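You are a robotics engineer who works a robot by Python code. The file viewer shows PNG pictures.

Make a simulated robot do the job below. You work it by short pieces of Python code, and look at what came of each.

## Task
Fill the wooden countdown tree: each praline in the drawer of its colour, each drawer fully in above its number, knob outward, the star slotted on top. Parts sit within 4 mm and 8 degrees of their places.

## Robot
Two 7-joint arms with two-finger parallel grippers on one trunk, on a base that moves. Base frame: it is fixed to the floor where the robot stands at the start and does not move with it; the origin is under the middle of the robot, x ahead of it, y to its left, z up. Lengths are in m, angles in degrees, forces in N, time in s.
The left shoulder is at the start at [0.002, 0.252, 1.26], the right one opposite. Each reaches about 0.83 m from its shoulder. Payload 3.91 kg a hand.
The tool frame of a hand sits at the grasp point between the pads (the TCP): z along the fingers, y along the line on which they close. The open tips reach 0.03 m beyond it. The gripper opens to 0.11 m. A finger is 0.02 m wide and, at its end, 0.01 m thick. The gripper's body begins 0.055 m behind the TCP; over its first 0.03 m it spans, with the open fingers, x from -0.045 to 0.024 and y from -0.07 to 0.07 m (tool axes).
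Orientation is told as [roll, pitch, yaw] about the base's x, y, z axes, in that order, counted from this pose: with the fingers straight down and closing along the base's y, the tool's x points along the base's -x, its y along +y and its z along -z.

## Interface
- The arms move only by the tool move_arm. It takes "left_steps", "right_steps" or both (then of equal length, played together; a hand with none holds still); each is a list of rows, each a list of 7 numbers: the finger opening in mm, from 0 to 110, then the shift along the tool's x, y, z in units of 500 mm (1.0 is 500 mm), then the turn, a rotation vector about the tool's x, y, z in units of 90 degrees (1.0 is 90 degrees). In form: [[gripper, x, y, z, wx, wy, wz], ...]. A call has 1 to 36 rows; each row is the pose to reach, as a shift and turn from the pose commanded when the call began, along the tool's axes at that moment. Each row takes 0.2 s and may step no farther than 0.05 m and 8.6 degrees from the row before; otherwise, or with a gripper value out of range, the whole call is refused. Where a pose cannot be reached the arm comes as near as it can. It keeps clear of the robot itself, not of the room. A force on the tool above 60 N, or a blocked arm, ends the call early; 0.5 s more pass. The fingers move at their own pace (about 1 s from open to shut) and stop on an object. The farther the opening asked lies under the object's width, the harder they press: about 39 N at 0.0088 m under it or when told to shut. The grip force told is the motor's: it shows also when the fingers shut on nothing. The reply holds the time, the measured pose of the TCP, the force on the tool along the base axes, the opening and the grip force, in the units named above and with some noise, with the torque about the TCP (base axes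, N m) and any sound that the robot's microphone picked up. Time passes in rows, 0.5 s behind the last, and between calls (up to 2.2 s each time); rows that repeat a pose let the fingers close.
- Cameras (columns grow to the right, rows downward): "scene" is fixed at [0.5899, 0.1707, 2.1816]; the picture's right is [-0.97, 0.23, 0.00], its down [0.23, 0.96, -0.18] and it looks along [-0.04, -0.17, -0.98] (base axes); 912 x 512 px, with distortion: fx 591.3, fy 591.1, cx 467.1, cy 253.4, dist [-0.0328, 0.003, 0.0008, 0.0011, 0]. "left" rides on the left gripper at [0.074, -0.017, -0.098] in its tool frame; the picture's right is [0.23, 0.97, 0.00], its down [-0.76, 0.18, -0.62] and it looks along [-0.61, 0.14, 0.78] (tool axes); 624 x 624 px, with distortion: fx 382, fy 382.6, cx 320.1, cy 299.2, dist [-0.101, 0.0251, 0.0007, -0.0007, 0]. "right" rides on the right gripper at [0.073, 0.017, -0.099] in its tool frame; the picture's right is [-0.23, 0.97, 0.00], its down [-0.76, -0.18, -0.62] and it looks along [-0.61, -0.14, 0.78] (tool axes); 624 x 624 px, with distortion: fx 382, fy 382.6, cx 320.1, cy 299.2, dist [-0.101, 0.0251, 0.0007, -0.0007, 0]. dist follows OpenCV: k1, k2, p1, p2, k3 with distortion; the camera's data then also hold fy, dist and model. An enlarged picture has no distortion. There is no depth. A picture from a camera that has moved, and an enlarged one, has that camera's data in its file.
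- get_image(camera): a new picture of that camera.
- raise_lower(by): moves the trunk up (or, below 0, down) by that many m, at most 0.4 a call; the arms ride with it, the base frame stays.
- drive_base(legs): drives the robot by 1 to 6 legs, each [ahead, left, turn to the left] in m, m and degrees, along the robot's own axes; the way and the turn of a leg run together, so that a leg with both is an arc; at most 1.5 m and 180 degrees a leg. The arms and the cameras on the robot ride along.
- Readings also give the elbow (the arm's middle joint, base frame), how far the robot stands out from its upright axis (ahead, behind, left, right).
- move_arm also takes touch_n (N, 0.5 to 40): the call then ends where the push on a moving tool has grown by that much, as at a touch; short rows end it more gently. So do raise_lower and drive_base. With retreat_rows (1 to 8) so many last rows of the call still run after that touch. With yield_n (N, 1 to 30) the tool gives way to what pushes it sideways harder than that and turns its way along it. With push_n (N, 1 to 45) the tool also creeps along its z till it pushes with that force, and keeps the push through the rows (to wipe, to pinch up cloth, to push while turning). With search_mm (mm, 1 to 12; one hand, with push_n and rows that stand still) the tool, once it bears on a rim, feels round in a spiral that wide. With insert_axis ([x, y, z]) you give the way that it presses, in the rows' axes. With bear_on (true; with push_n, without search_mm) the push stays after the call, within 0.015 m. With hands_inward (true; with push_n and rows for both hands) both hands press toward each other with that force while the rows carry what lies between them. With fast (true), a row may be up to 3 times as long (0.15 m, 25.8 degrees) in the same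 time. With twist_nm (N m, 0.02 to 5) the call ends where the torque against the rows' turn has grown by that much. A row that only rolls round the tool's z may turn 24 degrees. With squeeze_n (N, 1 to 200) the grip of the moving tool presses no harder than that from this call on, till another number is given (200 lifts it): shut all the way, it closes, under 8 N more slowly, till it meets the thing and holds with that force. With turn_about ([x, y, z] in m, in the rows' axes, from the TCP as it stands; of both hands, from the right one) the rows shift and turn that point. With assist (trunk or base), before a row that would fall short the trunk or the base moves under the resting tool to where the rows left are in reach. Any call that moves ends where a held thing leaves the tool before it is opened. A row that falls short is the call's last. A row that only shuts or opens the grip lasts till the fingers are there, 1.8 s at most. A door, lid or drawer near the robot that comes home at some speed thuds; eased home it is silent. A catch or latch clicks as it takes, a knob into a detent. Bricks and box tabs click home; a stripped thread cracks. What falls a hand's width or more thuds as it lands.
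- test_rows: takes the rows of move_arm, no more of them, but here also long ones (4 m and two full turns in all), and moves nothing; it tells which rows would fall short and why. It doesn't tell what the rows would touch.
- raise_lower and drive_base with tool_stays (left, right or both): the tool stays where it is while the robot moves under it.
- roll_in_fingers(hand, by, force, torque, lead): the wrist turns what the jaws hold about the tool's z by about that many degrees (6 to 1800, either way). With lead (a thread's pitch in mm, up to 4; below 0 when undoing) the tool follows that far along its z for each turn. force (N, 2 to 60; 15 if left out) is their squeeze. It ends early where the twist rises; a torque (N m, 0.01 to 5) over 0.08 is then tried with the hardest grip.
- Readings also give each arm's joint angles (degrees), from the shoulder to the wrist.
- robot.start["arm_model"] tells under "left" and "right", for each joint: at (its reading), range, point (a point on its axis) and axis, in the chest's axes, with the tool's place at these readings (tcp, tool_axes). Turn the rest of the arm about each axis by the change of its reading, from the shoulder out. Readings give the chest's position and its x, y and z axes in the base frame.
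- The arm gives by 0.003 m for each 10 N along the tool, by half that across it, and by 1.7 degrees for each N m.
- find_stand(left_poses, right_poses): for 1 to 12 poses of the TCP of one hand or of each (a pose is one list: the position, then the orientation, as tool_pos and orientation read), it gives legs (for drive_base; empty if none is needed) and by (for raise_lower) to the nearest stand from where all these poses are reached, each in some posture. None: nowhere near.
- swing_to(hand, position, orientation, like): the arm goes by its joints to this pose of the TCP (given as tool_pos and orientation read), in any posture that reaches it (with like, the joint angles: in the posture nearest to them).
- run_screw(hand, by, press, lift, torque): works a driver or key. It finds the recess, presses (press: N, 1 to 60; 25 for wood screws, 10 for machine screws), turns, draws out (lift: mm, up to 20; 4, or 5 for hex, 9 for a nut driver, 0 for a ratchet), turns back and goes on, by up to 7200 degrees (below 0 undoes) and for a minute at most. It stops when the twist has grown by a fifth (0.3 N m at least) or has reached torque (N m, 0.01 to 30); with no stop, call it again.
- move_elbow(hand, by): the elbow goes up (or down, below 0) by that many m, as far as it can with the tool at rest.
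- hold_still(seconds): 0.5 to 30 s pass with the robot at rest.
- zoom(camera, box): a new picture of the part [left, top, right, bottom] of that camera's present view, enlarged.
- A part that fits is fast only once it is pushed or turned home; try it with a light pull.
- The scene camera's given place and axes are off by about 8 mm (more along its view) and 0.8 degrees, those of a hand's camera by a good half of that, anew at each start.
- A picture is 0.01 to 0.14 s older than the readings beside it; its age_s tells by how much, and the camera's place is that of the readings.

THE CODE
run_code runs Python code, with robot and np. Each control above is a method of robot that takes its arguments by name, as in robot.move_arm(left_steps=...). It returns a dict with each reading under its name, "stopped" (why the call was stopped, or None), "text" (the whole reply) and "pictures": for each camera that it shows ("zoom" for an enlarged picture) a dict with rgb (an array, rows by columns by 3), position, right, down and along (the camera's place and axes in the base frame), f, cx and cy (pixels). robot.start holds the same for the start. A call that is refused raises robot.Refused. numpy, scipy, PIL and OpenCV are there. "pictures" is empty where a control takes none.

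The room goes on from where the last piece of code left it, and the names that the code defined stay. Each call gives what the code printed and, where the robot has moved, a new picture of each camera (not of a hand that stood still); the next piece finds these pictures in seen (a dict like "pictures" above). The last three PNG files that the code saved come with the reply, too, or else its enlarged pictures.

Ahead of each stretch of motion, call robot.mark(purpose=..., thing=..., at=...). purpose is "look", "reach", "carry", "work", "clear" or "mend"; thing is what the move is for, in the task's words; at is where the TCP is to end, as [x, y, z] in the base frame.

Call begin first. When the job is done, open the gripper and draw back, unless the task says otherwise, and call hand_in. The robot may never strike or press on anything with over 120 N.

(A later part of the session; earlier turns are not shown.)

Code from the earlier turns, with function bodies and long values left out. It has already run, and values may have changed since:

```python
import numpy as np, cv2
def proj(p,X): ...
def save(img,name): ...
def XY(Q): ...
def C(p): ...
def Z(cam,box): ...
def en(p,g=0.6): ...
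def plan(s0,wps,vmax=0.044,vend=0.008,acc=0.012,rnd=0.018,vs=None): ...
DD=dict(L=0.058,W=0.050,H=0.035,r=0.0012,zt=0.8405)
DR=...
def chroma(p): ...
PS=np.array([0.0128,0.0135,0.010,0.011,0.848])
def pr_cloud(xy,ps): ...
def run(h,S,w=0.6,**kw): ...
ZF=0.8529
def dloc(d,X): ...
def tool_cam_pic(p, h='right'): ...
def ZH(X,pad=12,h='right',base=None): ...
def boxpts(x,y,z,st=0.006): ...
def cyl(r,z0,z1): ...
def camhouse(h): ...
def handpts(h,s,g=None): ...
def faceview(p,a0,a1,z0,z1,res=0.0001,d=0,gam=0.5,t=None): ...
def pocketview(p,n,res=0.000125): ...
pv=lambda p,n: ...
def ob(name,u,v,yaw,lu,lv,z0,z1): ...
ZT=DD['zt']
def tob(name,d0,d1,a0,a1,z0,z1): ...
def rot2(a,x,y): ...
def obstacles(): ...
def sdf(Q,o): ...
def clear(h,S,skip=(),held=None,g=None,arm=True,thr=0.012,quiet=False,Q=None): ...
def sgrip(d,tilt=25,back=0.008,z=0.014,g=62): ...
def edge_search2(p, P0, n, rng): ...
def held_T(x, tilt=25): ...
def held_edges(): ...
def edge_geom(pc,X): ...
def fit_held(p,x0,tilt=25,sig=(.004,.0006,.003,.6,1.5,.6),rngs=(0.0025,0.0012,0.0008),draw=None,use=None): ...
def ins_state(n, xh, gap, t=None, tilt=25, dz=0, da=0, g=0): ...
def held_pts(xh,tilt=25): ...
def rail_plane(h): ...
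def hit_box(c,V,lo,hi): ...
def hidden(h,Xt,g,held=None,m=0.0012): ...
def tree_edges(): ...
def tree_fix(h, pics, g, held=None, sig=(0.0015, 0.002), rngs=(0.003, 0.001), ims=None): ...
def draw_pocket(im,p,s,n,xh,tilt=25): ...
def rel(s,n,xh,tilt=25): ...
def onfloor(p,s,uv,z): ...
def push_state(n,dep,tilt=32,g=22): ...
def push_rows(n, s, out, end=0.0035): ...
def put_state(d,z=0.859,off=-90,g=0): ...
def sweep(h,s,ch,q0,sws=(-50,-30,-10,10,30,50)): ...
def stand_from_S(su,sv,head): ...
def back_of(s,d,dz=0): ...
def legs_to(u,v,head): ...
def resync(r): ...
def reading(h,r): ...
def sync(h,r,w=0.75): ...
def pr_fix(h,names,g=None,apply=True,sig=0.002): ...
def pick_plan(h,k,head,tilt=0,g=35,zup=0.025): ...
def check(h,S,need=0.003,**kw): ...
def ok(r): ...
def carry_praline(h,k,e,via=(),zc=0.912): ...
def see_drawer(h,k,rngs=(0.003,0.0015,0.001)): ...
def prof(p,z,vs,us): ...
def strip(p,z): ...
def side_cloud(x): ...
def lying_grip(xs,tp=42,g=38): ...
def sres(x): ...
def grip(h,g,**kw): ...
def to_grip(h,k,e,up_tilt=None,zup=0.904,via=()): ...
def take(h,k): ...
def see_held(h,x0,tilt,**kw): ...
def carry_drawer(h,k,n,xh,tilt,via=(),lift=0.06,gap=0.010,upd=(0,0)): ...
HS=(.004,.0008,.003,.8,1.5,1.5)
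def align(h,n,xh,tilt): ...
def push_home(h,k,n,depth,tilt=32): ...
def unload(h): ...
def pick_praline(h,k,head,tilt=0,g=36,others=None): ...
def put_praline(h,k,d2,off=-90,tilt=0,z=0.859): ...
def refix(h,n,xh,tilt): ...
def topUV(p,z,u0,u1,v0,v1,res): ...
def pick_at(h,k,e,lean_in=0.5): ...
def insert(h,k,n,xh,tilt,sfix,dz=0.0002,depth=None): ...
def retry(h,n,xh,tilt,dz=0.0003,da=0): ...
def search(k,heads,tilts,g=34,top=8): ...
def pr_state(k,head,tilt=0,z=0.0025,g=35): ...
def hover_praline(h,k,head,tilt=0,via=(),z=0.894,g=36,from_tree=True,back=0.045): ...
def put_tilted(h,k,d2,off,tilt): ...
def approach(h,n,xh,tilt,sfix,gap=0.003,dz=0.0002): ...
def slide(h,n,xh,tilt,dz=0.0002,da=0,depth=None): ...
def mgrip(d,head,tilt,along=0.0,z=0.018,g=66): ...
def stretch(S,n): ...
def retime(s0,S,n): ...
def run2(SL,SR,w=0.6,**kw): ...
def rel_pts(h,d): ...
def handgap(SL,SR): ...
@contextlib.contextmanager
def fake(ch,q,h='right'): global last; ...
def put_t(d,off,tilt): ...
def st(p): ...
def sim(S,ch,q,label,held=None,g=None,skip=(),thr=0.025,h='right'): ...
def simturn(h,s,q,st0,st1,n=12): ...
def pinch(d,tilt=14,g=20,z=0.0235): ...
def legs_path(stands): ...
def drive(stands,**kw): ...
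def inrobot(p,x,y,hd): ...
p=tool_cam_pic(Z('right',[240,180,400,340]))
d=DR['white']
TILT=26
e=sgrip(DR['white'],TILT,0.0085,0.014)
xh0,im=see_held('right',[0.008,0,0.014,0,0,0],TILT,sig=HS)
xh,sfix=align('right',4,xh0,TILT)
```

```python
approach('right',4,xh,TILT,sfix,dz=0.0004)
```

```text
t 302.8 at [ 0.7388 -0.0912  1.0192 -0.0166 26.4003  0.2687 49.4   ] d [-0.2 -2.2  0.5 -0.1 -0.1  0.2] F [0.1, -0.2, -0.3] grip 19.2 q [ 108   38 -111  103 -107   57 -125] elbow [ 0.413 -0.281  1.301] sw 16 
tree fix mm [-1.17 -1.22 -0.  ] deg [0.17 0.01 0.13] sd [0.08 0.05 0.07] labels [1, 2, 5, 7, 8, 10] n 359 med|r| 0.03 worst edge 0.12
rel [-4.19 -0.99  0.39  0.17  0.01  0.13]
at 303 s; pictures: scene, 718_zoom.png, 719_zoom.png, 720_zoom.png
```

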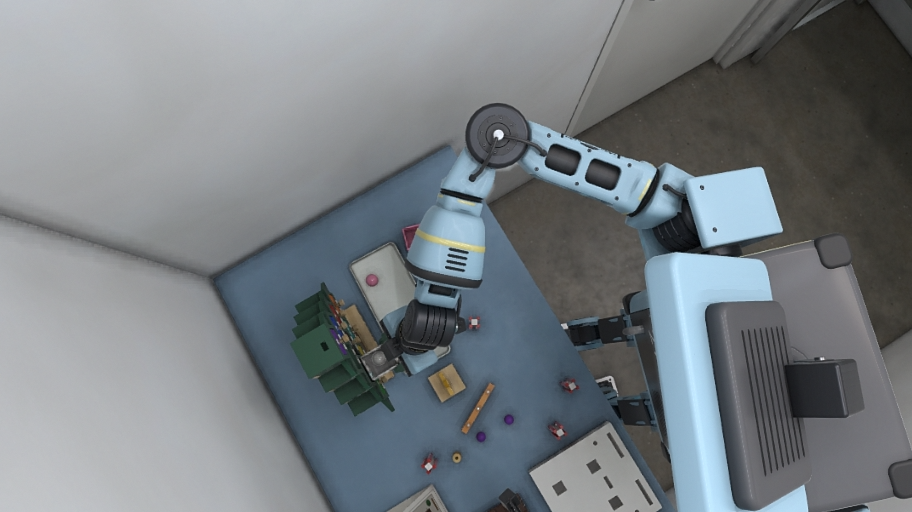

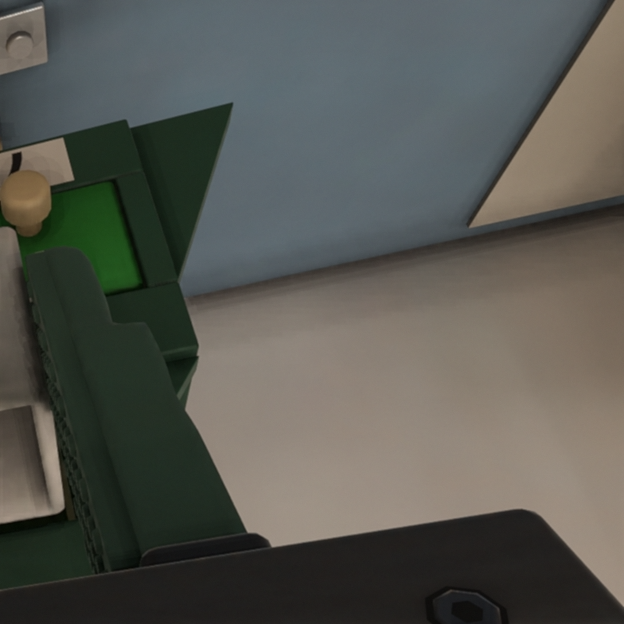

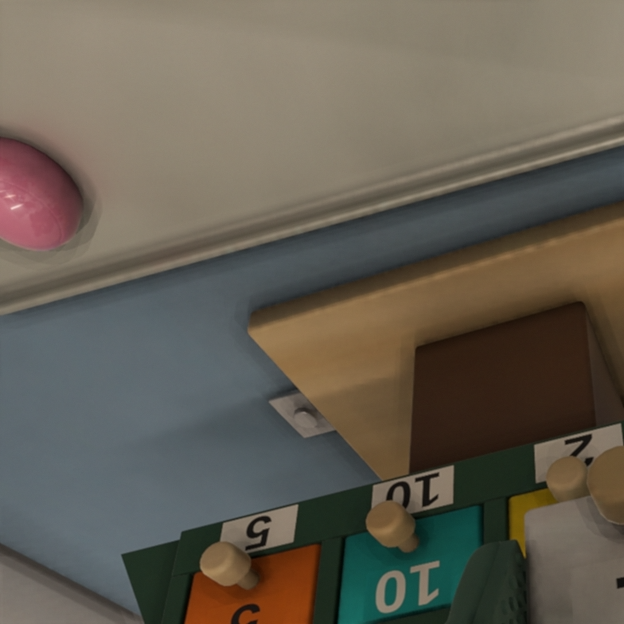

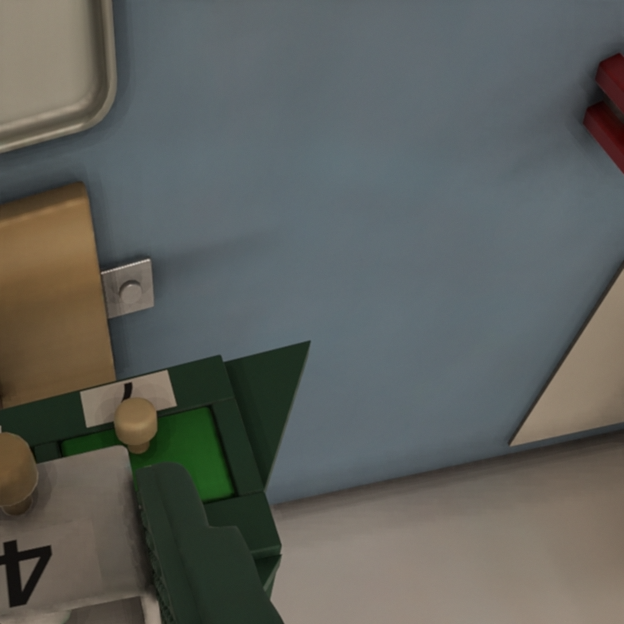

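```python
dep=slide('right',4,xh,TILT,dz=0.0002,da=-0.0004)
```

```text
clear: [('fing-wing12', 2.9, 0), ('fing-row1', 2.9, 0), ('fing-wing11', 5.9, 0), ('fing-wing13', 6.7, 0)]
t 305.0 at [ 0.7806 -0.0896  1.0193 -0.3291 26.6006 -0.3577 49.4   ] d [ 1.8 -0.9  1.1 -0.4  0.1 -0.4] F [-0.7, 0.2, 0.2] grip 19.3 q [ 107   32 -110   92 -104   56 -130] elbow [ 0.436 -0.261  1.293] sw 16 
tree fix mm [1.28 0.63 0.48] deg [-0.33 -0.   -0.26] sd [0.06 0.04 0.04] labels [1, 2, 3, 5, 7, 8, 9, 10] n 403 med|r| 0.029 worst edge 0.14
rel [38.05 -0.19  0.28 -0.33  0.   -0.26]
at 305 s; pictures: scene, right, 726_zoom.png, 727_zoom.png, 728_zoom.png
```

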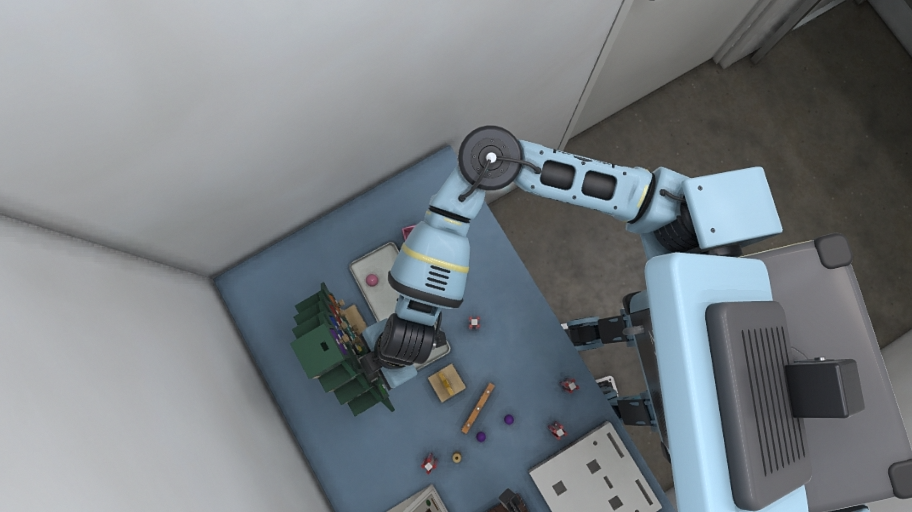

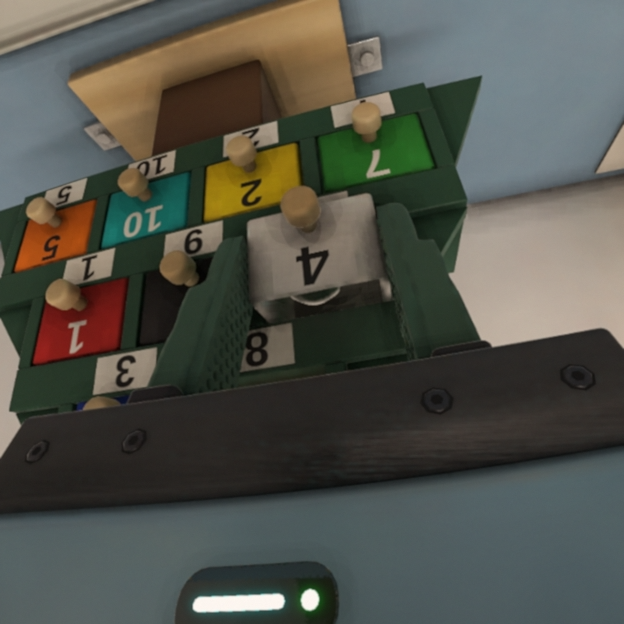

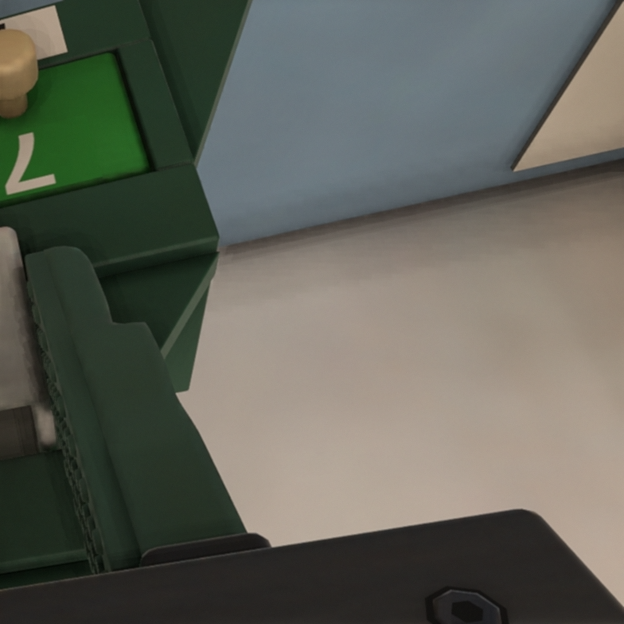

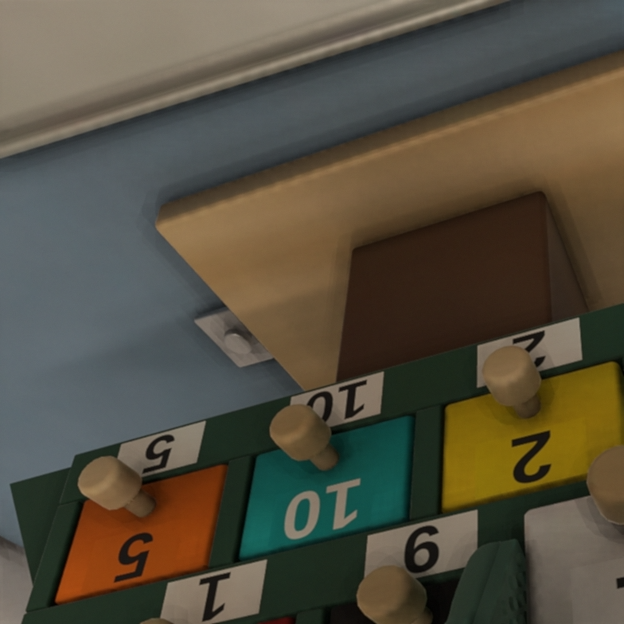

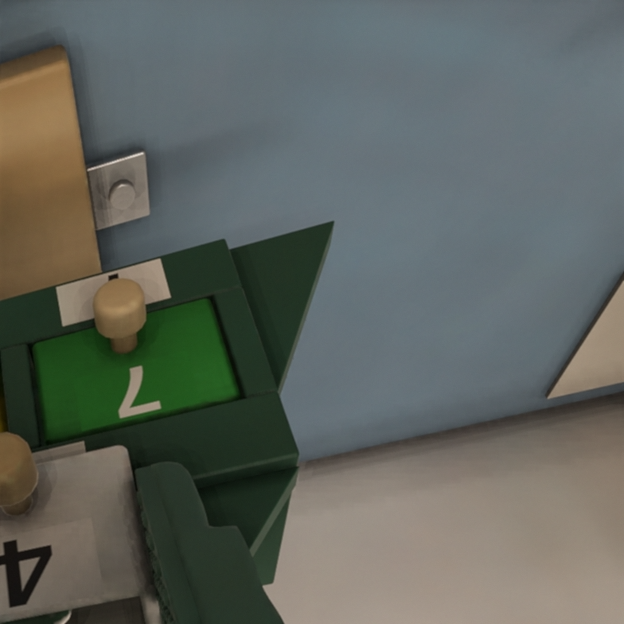

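```python
push_home('right','white',4,dep,tilt=32)
search('pink',range(-130,10,10),[0,10,15],top=30);print(DR['pink'])
```

```text
t 306.5 at [ 0.7582 -0.0897  1.0198  1.203  32.      0.0848 56.4   ] d [-0.6 -1.3  1.5  0.3  0.   0.1] F [0.7, 0.0, 0.8] grip 0.1 q [ 107   38 -111  102 -114   53 -123] elbow [ 0.412 -0.281  1.289] sw 15 
tree fix mm [-1.39  0.39  1.09] deg [0.09 0.07 0.15] sd [0.05 0.03 0.04] labels [1, 2, 3, 4, 5, 7, 8, 9, 10] n 448 med|r| 0.032 worst edge 0.11
t 310.0 None F [-4.5, -0.8, -0.9] corner depth -0.13
pink [(20.2, 0, 15), (19.3, 0, 10), (16.3, -10, 15), (15.5, -10, 10), (13.9, 0, 0), (12.1, -20, 15), (11.3, -20, 10), (11.0, -10, 0), (10.2, -20, 0), (8.5, -30, 15), (7.6, -30, 10), (6.6, -30, 0), (5.5, -40, 15), (4.6, -40, 10), (3.6, -40, 0), (3.5, -50, 15), (2.5, -60, 15), (2.3, -50, 10), (2.0, -70, 15), (1.6, -80, 15), (1.4, -50, 0), (1.4, -90, 15), (1.3, -90, 10), (1.2, -90, 0), (0.9, -60, 10), (0.6, -70, 10), (0.6, -80, 10), (0.1, -60, 0), (0.1, -100, 0), (-0.0, -80, 0)]
[  0.5791  -0.297  -14.9138]
at 310 s; pictures: scene, right, a.png
```

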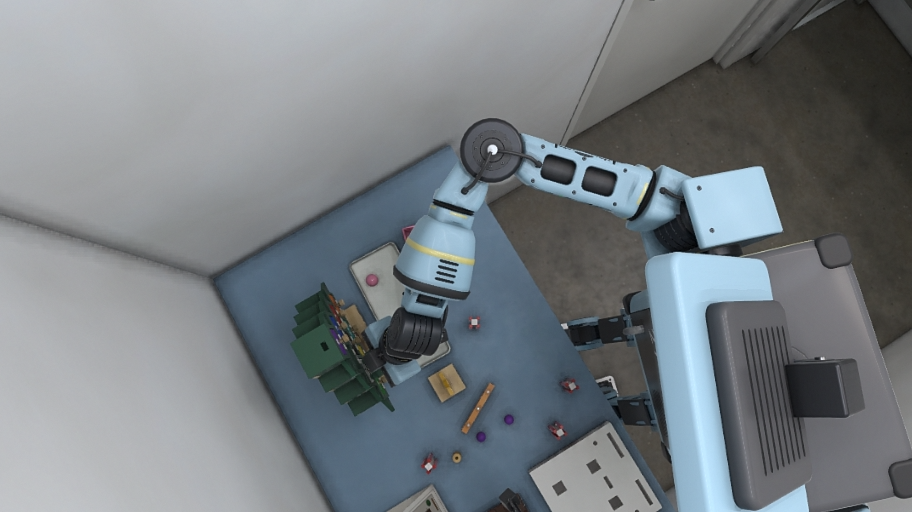

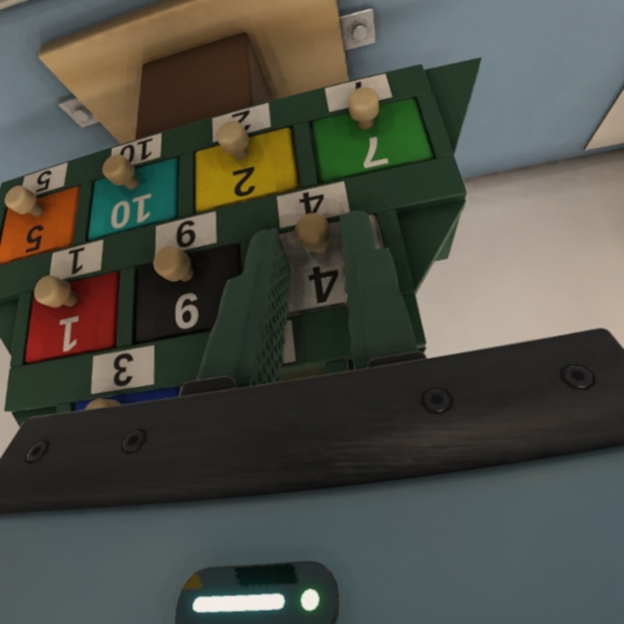

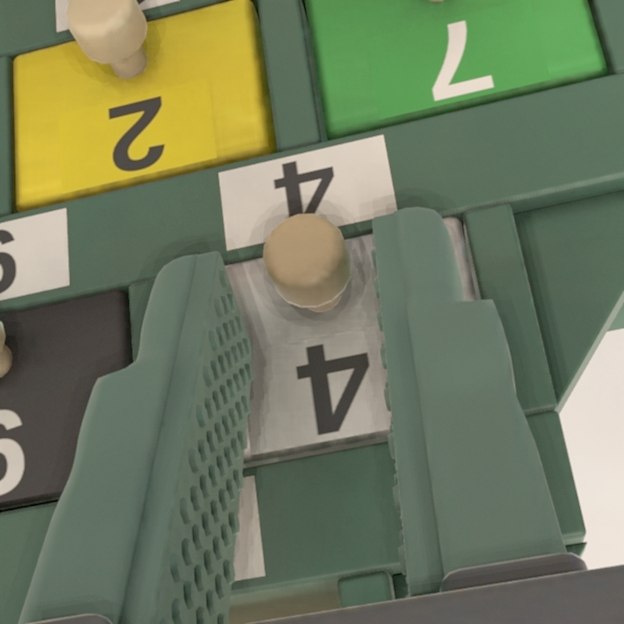

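```python
unload('right')
e=hover_praline('right','pink',-22,0,g=34,via=[np.array([0.705,-0.20,0.945,-14,13,0,34])])
pr_fix('right',['pink'])
```

```text
rows 9 pred q [  94.   35. -112.   60.  -80.   67. -151.] elbow [ 0.428 -0.27   1.227] min v,z -0.3 1.227 err 0.0
clear: [('fing-TKwhite', 9.5, 0)]
t 312.4 at [  0.7125  -0.2642   0.8933 -22.2503   0.2     -0.1     34.5   ] d [-2.3  0.9 -0.7 -0.3  0.2 -0.1] F [0.9, 0.1, 0.1] grip 0.1 q [  93   35 -111   61  -81   68 -150] elbow [ 0.427 -0.273  1.224] sw 19 
praline fix [-1.  -0.9 -0.7] ['pink'] vs reading [ 0.  -1.  -1.3]
at 312 s; pictures: scene, right, 741_zoom.png
```

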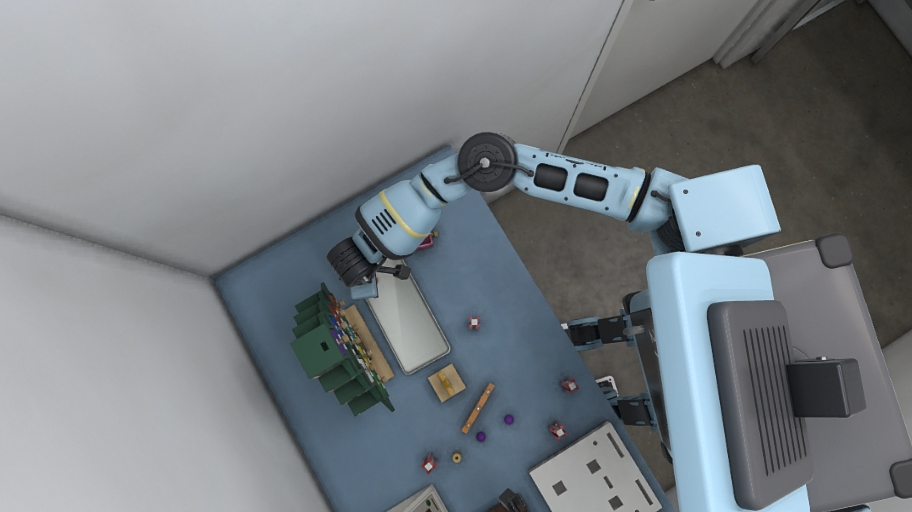

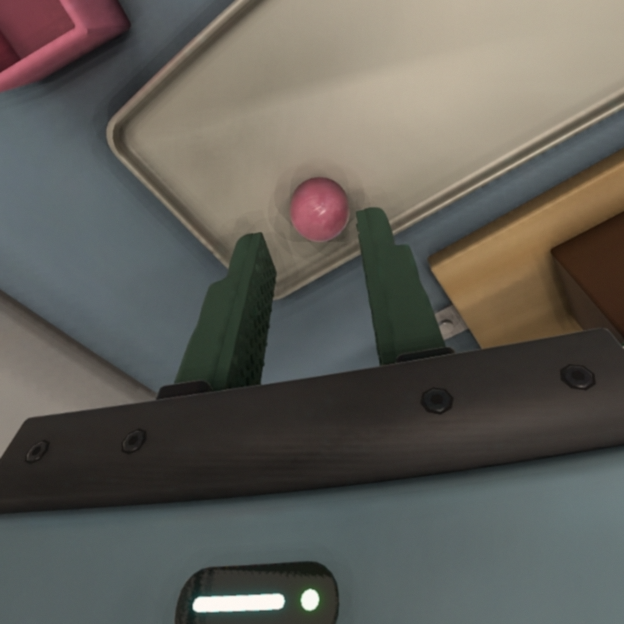

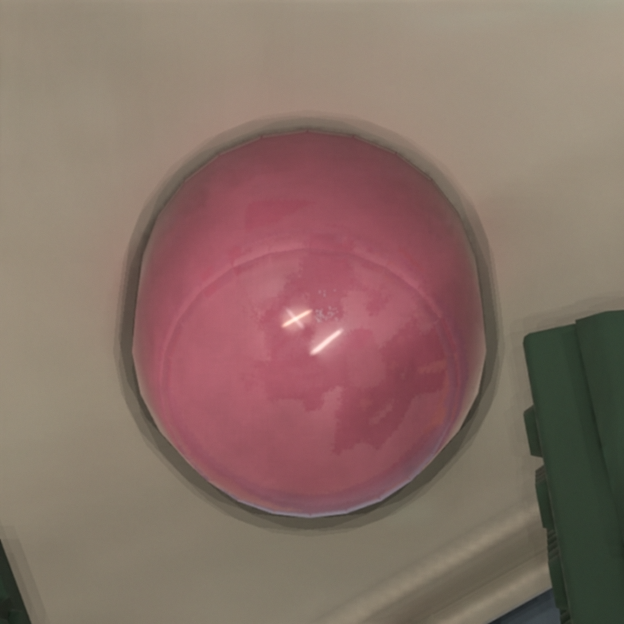

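```python
pick_at('right','pink',e)
e=put_state(DR['pink'],0.859,-90)
carry_praline('right','pink',e,zc=0.912)
d2=see_drawer('right','pink')
```

```text
rows 4 pred q [  89.   32. -111.   55.  -81.   65. -153.] elbow [ 0.433 -0.259  1.201] min v,z -0.266 1.201 err 0.0
clear: [('fing-Ppink', 3.9, 1), ('fing-table', 7.3, 3), ('fing-rimB', 9.4, 3)]
t 313.7 at [  0.7149  -0.2663   0.8582 -22.351    0.3     -0.2     34.5   ] d [ 0.1 -1.2  2.8 -0.4  0.3 -0.2] F [0.0, -0.4, 0.9] grip 0.1 q [  89   33 -111   56  -82   65 -153] elbow [ 0.432 -0.26   1.205] sw 20 
t 314.6 at [  0.7149  -0.2661   0.858  -22.351    0.3     -0.2     26.1   ] d [ 0.2 -0.8  2.5 -0.3  0.2 -0.2] F [0.5, 0.9, 0.1] grip 10.5 q [  89   33 -111   56  -82   65 -152] elbow [ 0.433 -0.259  1.204] sw 20 {'left_mean force': [-0.06, 0.05, 0.0], 'right_mean force': [-0.26, -0.08, 0.17]}
rows 15 pred q [ 100.   59. -118.   92.  -90.   64.  -59.] elbow [ 0.306 -0.343  1.25 ] min v,z -0.344 1.211 err 0.0
clear: [('held-Dpink', 6.7, 14), ('fing-Dpink', 9.7, 14)]
t 318.0 at [   0.5788   -0.2977    0.8974 -104.7502   -0.1       0.1      26.    ] d [-0.2 -0.7  3.4  0.2 -0.1  0.1] F [0.4, -0.6, -0.6] grip 10.1 q [ 102   59 -121   92  -89   63  -60] elbow [ 0.307 -0.347  1.257] sw 22 
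pink [  0.579   -0.2975 -14.639 ] n 75 med|r| 0.13
  shift [-0.  -0.5  0.3]
at 318 s; pictures: scene, right, a.png
```

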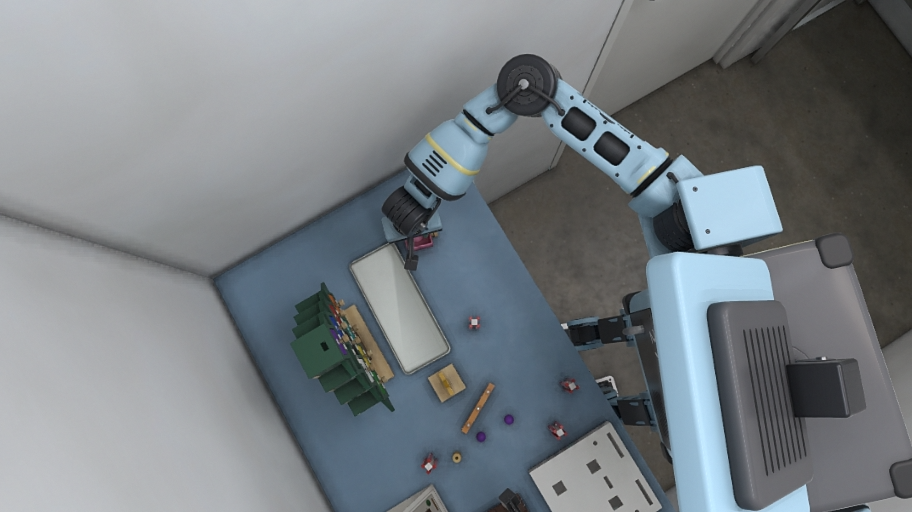

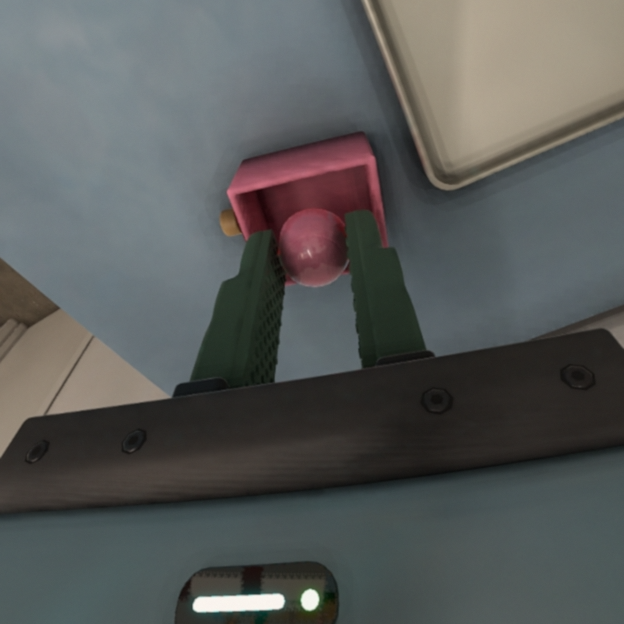

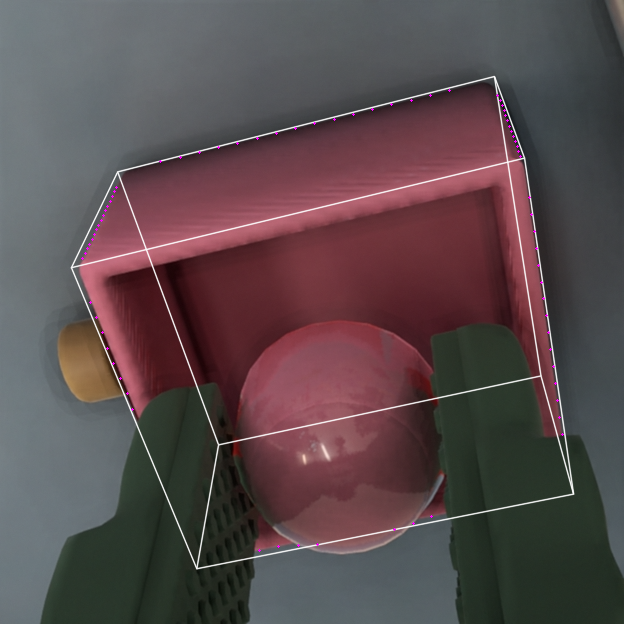

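```python
put_praline('right','pink',d2)
TILT=28;e=sgrip(DR['pink'],TILT,0.0085,0.014)
to_grip('right','pink',e)
d3=see_drawer('right','pink')
take('right','pink')
xh0,im=see_held('right',[0.008,0,0.014,0,0,0],TILT,sig=HS);save(im[::-1,::-1],'a.png')
```

```text
t 319.4 at [   0.5806   -0.2977    0.8602 -104.6502   -0.1       0.1      26.    ] d [ 1.6 -0.3  1.2 -0.  -0.1  0.1] F [-0.7, -0.5, 0.7] grip 9.9 q [  97   57 -121   89  -90   58  -60] elbow [ 0.319 -0.338  1.242] sw 24 
t 320.0 at [   0.5807   -0.2976    0.8602 -104.65     -0.1       0.       30.    ] d [ 1.5 -0.   1.4  0.  -0.1 -0. ] F [-0.2, -0.5, 0.2] grip 0.0 q [  97   56 -121   89  -90   58  -60] elbow [ 0.319 -0.338  1.242] sw 24 {'left_mean force': [0.38, -0.04, -0.16], 'right_mean force': [-0.22, -0.07, -0.04]}
rows 17 pred q [ 101.   71. -133.  112. -138.   37. -113.] elbow [ 0.234 -0.358  1.246] min v,z -0.36 1.246 err 0.0
clear: [('fing-Dpink', 6.0, 15), ('fing-table', 9.3, 16)]
19 5 every row is in reach
t 324.2 at [  0.5606  -0.2888   0.8646 -14.643   27.7001  -0.1771  62.    ] d [ 1.4  3.5  2.5 -0.  -0.3 -0.2] F [0.1, 0.1, 0.4] grip 0.0 q [  94   73 -122  113 -137   40 -117] elbow [ 0.226 -0.359  1.234] sw 23 
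pink [  0.5788  -0.2983 -14.3969] n 90 med|r| 0.22
  shift [-0.2 -0.8  0.2]
t 325.3 at [  0.5609  -0.2888   0.8647 -14.643   27.7001  -0.1771  49.5   ] d [ 0.6  1.4  2.1 -0.  -0.1 -0.1] F [0.2, -0.2, 0.4] grip 19.2 q [  94   73 -122  113 -137   40 -117] elbow [ 0.226 -0.359  1.234] sw 23 {'left_mean force': [-0.02, 0.28, 0.14], 'right_mean force': [-0.01, 0.09, 0.27]}
held [ 7.94  0.09 15.2   0.12  0.08 -1.58] edges [(22, -0.02, 0.03), (14, 0.03, 0.05), (14, 0.03, 0.03), (14, -0.0, 0.03), (8, -0.01, 0.04), (8, -0.0, 0.2)]
at 325 s; pictures: scene, right, a.png
```

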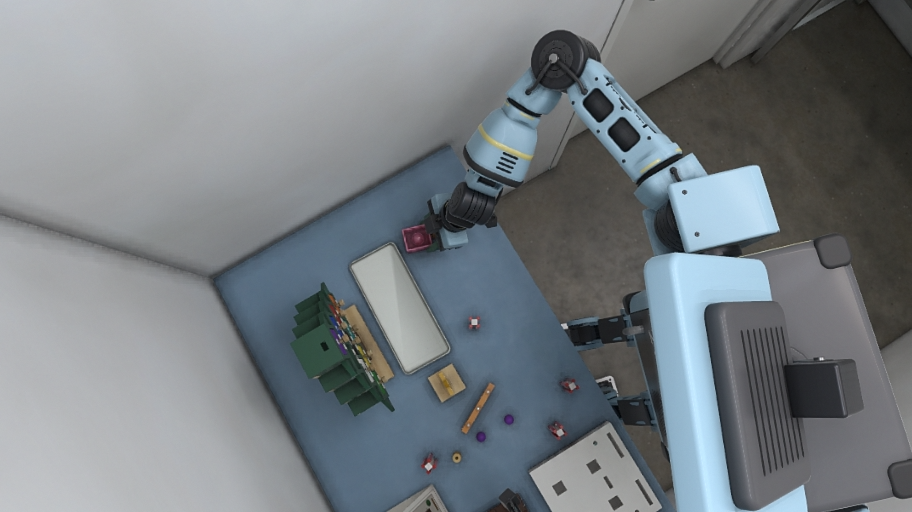

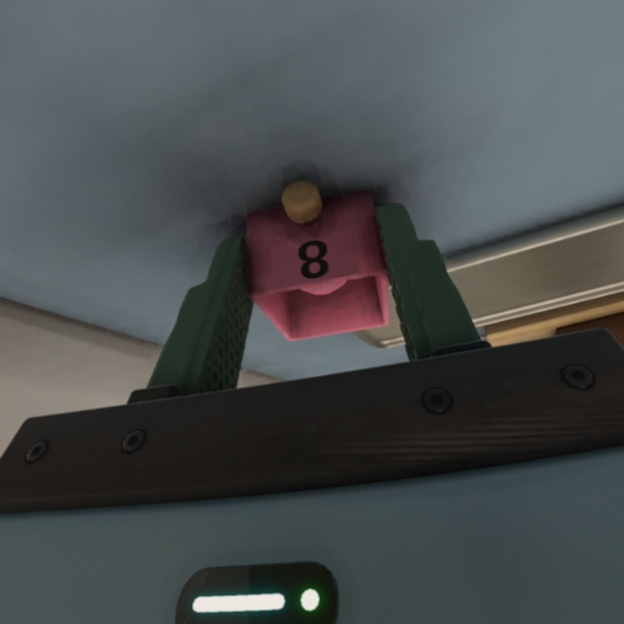

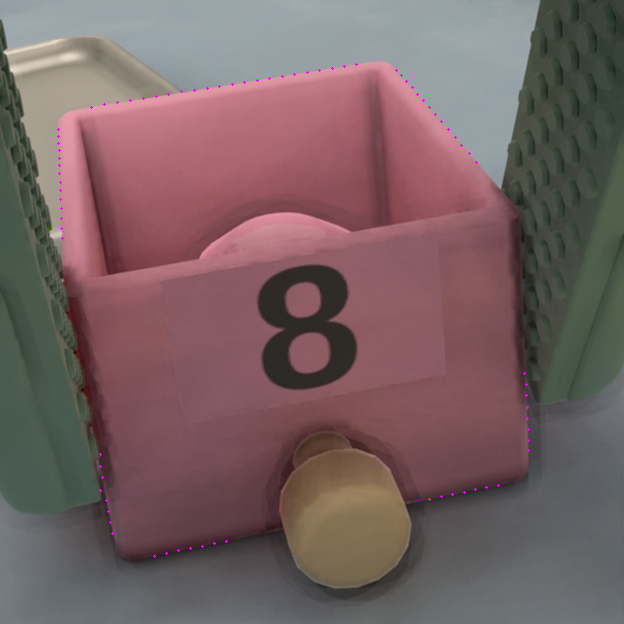

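```python
carry_drawer('right','pink',8,xh0,TILT,lift=0.05,gap=0.008)
xh,sfix=align('right',8,xh0,TILT)
```

```text
rows 12 pred q [ 113.   44. -108.  104. -101.   60. -134.] elbow [ 0.383 -0.3    1.318] min v,z -0.36 1.237 err 0.0
clear: [('held-wing21', 7.3, 11), ('held-row2', 7.3, 11), ('held-wing22', 7.3, 11), ('held-wing23', 7.3, 11), ('held-row3', 7.3, 11), ('held-row1', 7.3, 11), ('held-wing20', 7.8, 11), ('held-wing30', 8.2, 11)]
t 328.1 at [ 0.7345 -0.1198  1.0817  2.6561 28.0001 -0.1766 49.5   ] d [ 0.1 -1.3  3.4  0.1 -0.1 -0.1] F [-0.1, 0.0, -0.6] grip 18.6 q [ 112   44 -106  104 -101   61 -135] elbow [ 0.38  -0.301  1.316] sw 12 
held [ 8.39  0.22 14.75  0.11  0.28 -1.72] edges [(22, -0.0, 0.04), (14, 0.07, 0.06), (14, 0.05, 0.06), (14, -0.01, 0.05), (8, -0.03, 0.06), (8, -0.25, 0.18)]
tree fix mm [-0.83 -0.53  1.7 ] deg [-0.05  0.07  0.1 ] sd [0.1  0.05 0.05] labels [1, 2, 4, 5, 6, 7, 9, 10] n 326 med|r| 0.026 worst edge 0.17
rear end rel. pocket (depth,left,up; roll,pitch,yaw) [-9.12 -1.38  3.19 -0.11  0.31  0.02] vs reading [-1.   0.1 -0.9]
at 328 s; pictures: scene, right, a.png
```

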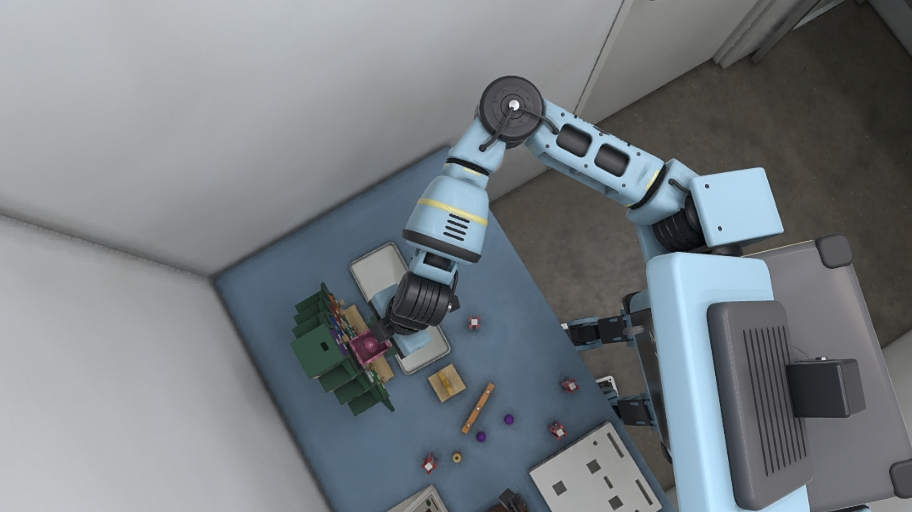

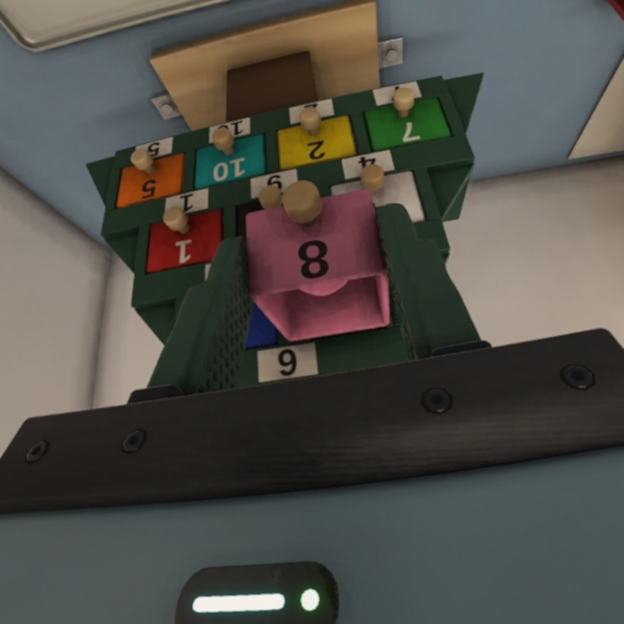

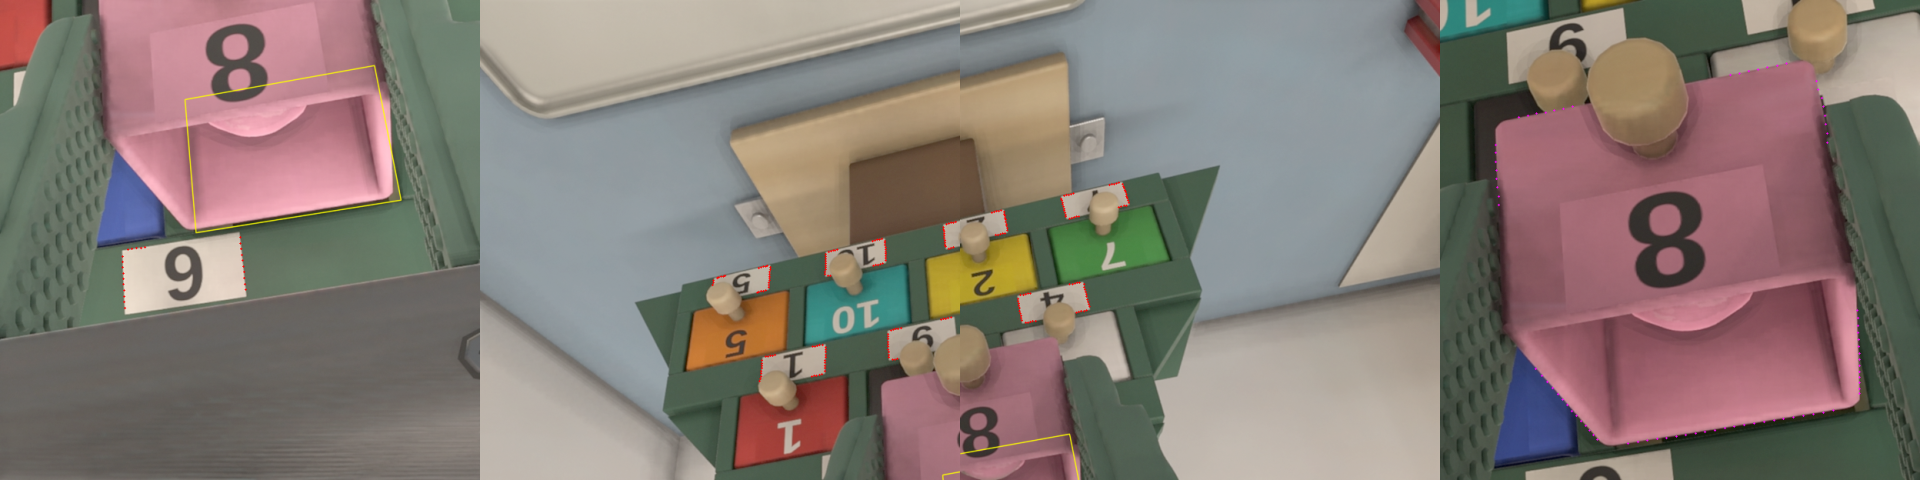

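```python
sf=sfix.copy();sf[1]+=0.0004;sf[2]-=0.0008
approach('right',8,xh,TILT,sf,dz=0.0002)
```

```text
t 329.0 at [ 0.7409 -0.1187  1.0799  2.4979 28.6     0.0878 49.5   ] d [ 1.1 -0.1  1.8 -0.2  0.3  0.2] F [-0.7, -0.1, -0.4] grip 19.0 q [ 111   43 -106  103 -101   60 -135] elbow [ 0.386 -0.297  1.313] sw 12 
tree fix mm [ 0.06 -1.63  0.76] deg [ 0.14 -0.22 -0.08] sd [0.08 0.04 0.04] labels [1, 2, 3, 4, 5, 6, 7, 9, 10] n 462 med|r| 0.026 worst edge 0.17
rel [-2.88 -1.66  1.21  0.14 -0.22 -0.08]
at 329 s; pictures: scene, right, 775_zoom.png, 776_zoom.png, 777_zoom.png
```

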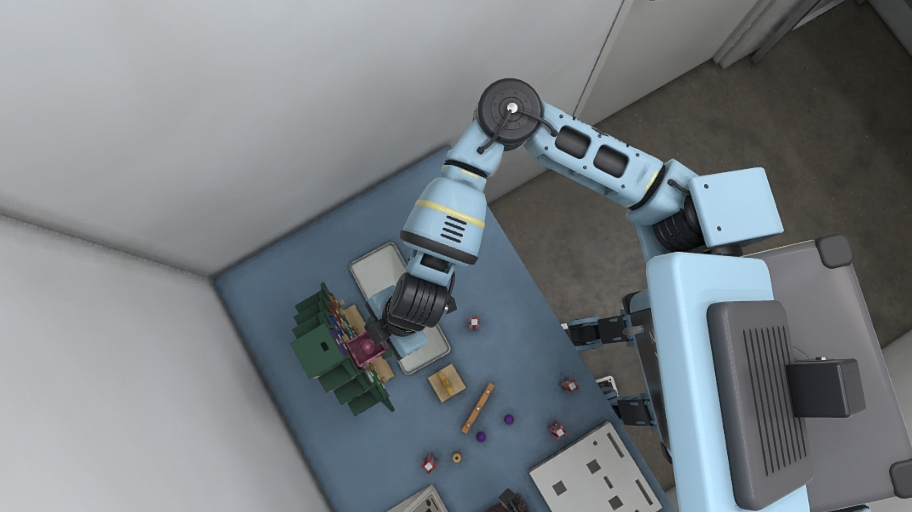

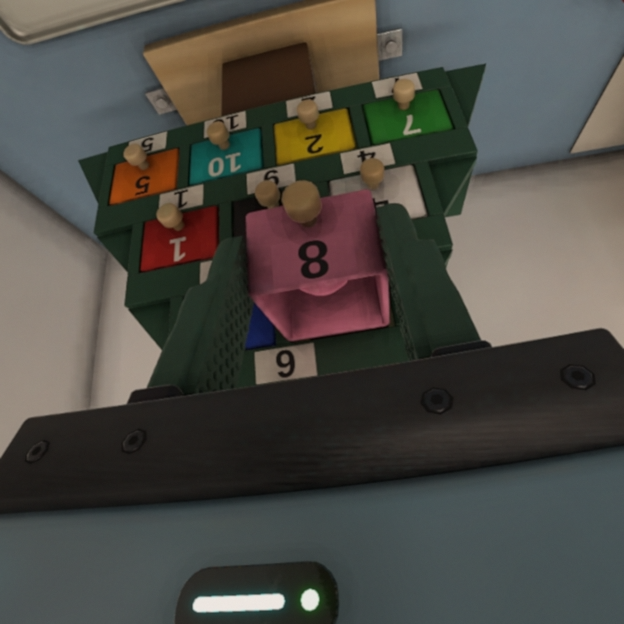

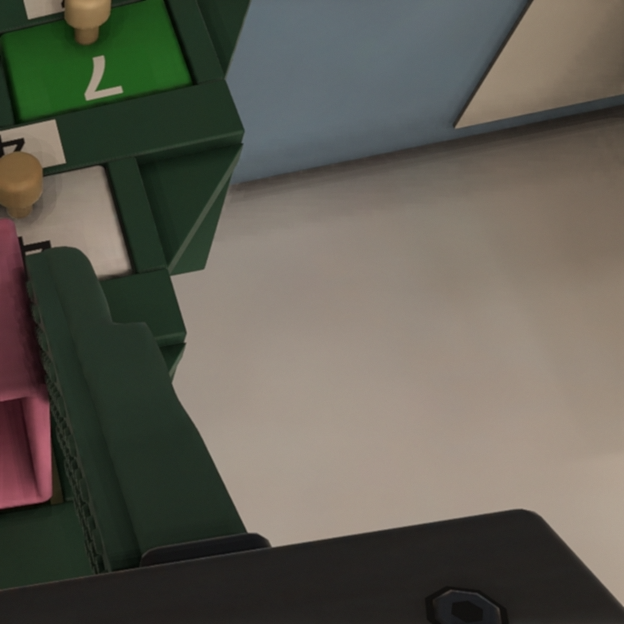

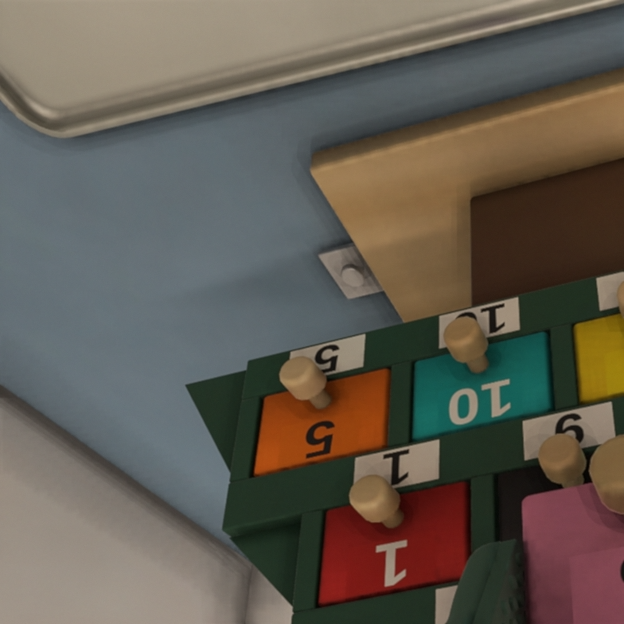

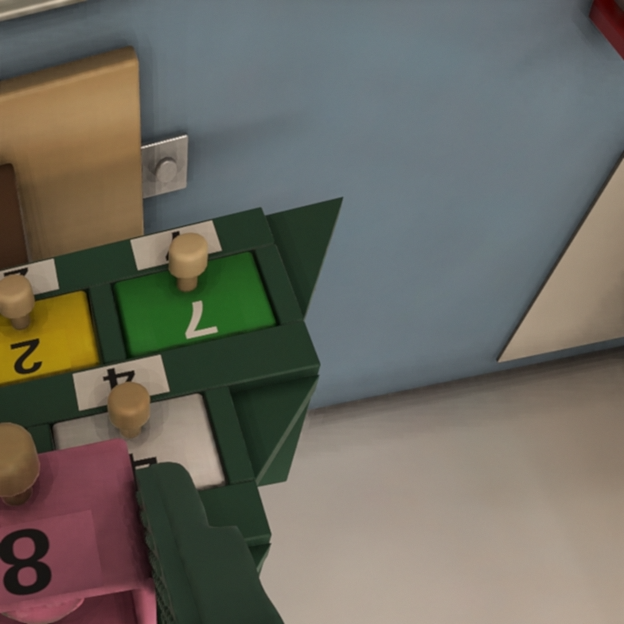

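```python
h='right';n=8;depth=min(0.038,DD['L']-xh[0]-0.0089-0.0042);da=-0.0003;dz=0.0002
a=ins_state(n,xh,0.0018,tilt=TILT,dz=dz,da=da);S=np.vstack([a,plan(a,[ins_state(n,xh,-depth,tilt=TILT,dz=dz-0.0004,da=da)],vmax=0.005,vend=0.004)]);S[:,6]=0
assert clear(h,S[-1:],g=56,arm=False,thr=0.008)>0.0015
r=run(h,S,w=0,touch_n=7);dep=refix(h,n,xh,TILT)
```

```text
clear: [('fing-wing22', 2.4, 0), ('fing-row2', 2.4, 0), ('fing-TKpurple', 5.1, 0), ('fing-wing23', 5.5, 0)]
t 331.1 at [ 0.78   -0.1183  1.0787  2.4536 28.8001 -0.1753 49.5   ] d [ 0.7 -0.1  1.1 -0.2  0.5 -0.1] F [-0.9, -0.1, 2.0] grip 18.8 q [ 109   38 -105   93  -99   59 -140] elbow [ 0.413 -0.281  1.307] sw 12 
tree fix mm [0.3  0.18 0.32] deg [-0.   -0.43 -0.13] sd [0.07 0.03 0.03] labels [1, 2, 3, 4, 5, 6, 7, 9, 10] n 378 med|r| 0.028 worst edge 0.17
rel [36.9  -0.27  0.6  -0.01 -0.43 -0.13]
at 331 s; pictures: scene, right, 782_zoom.png, 783_zoom.png, 784_zoom.png
```

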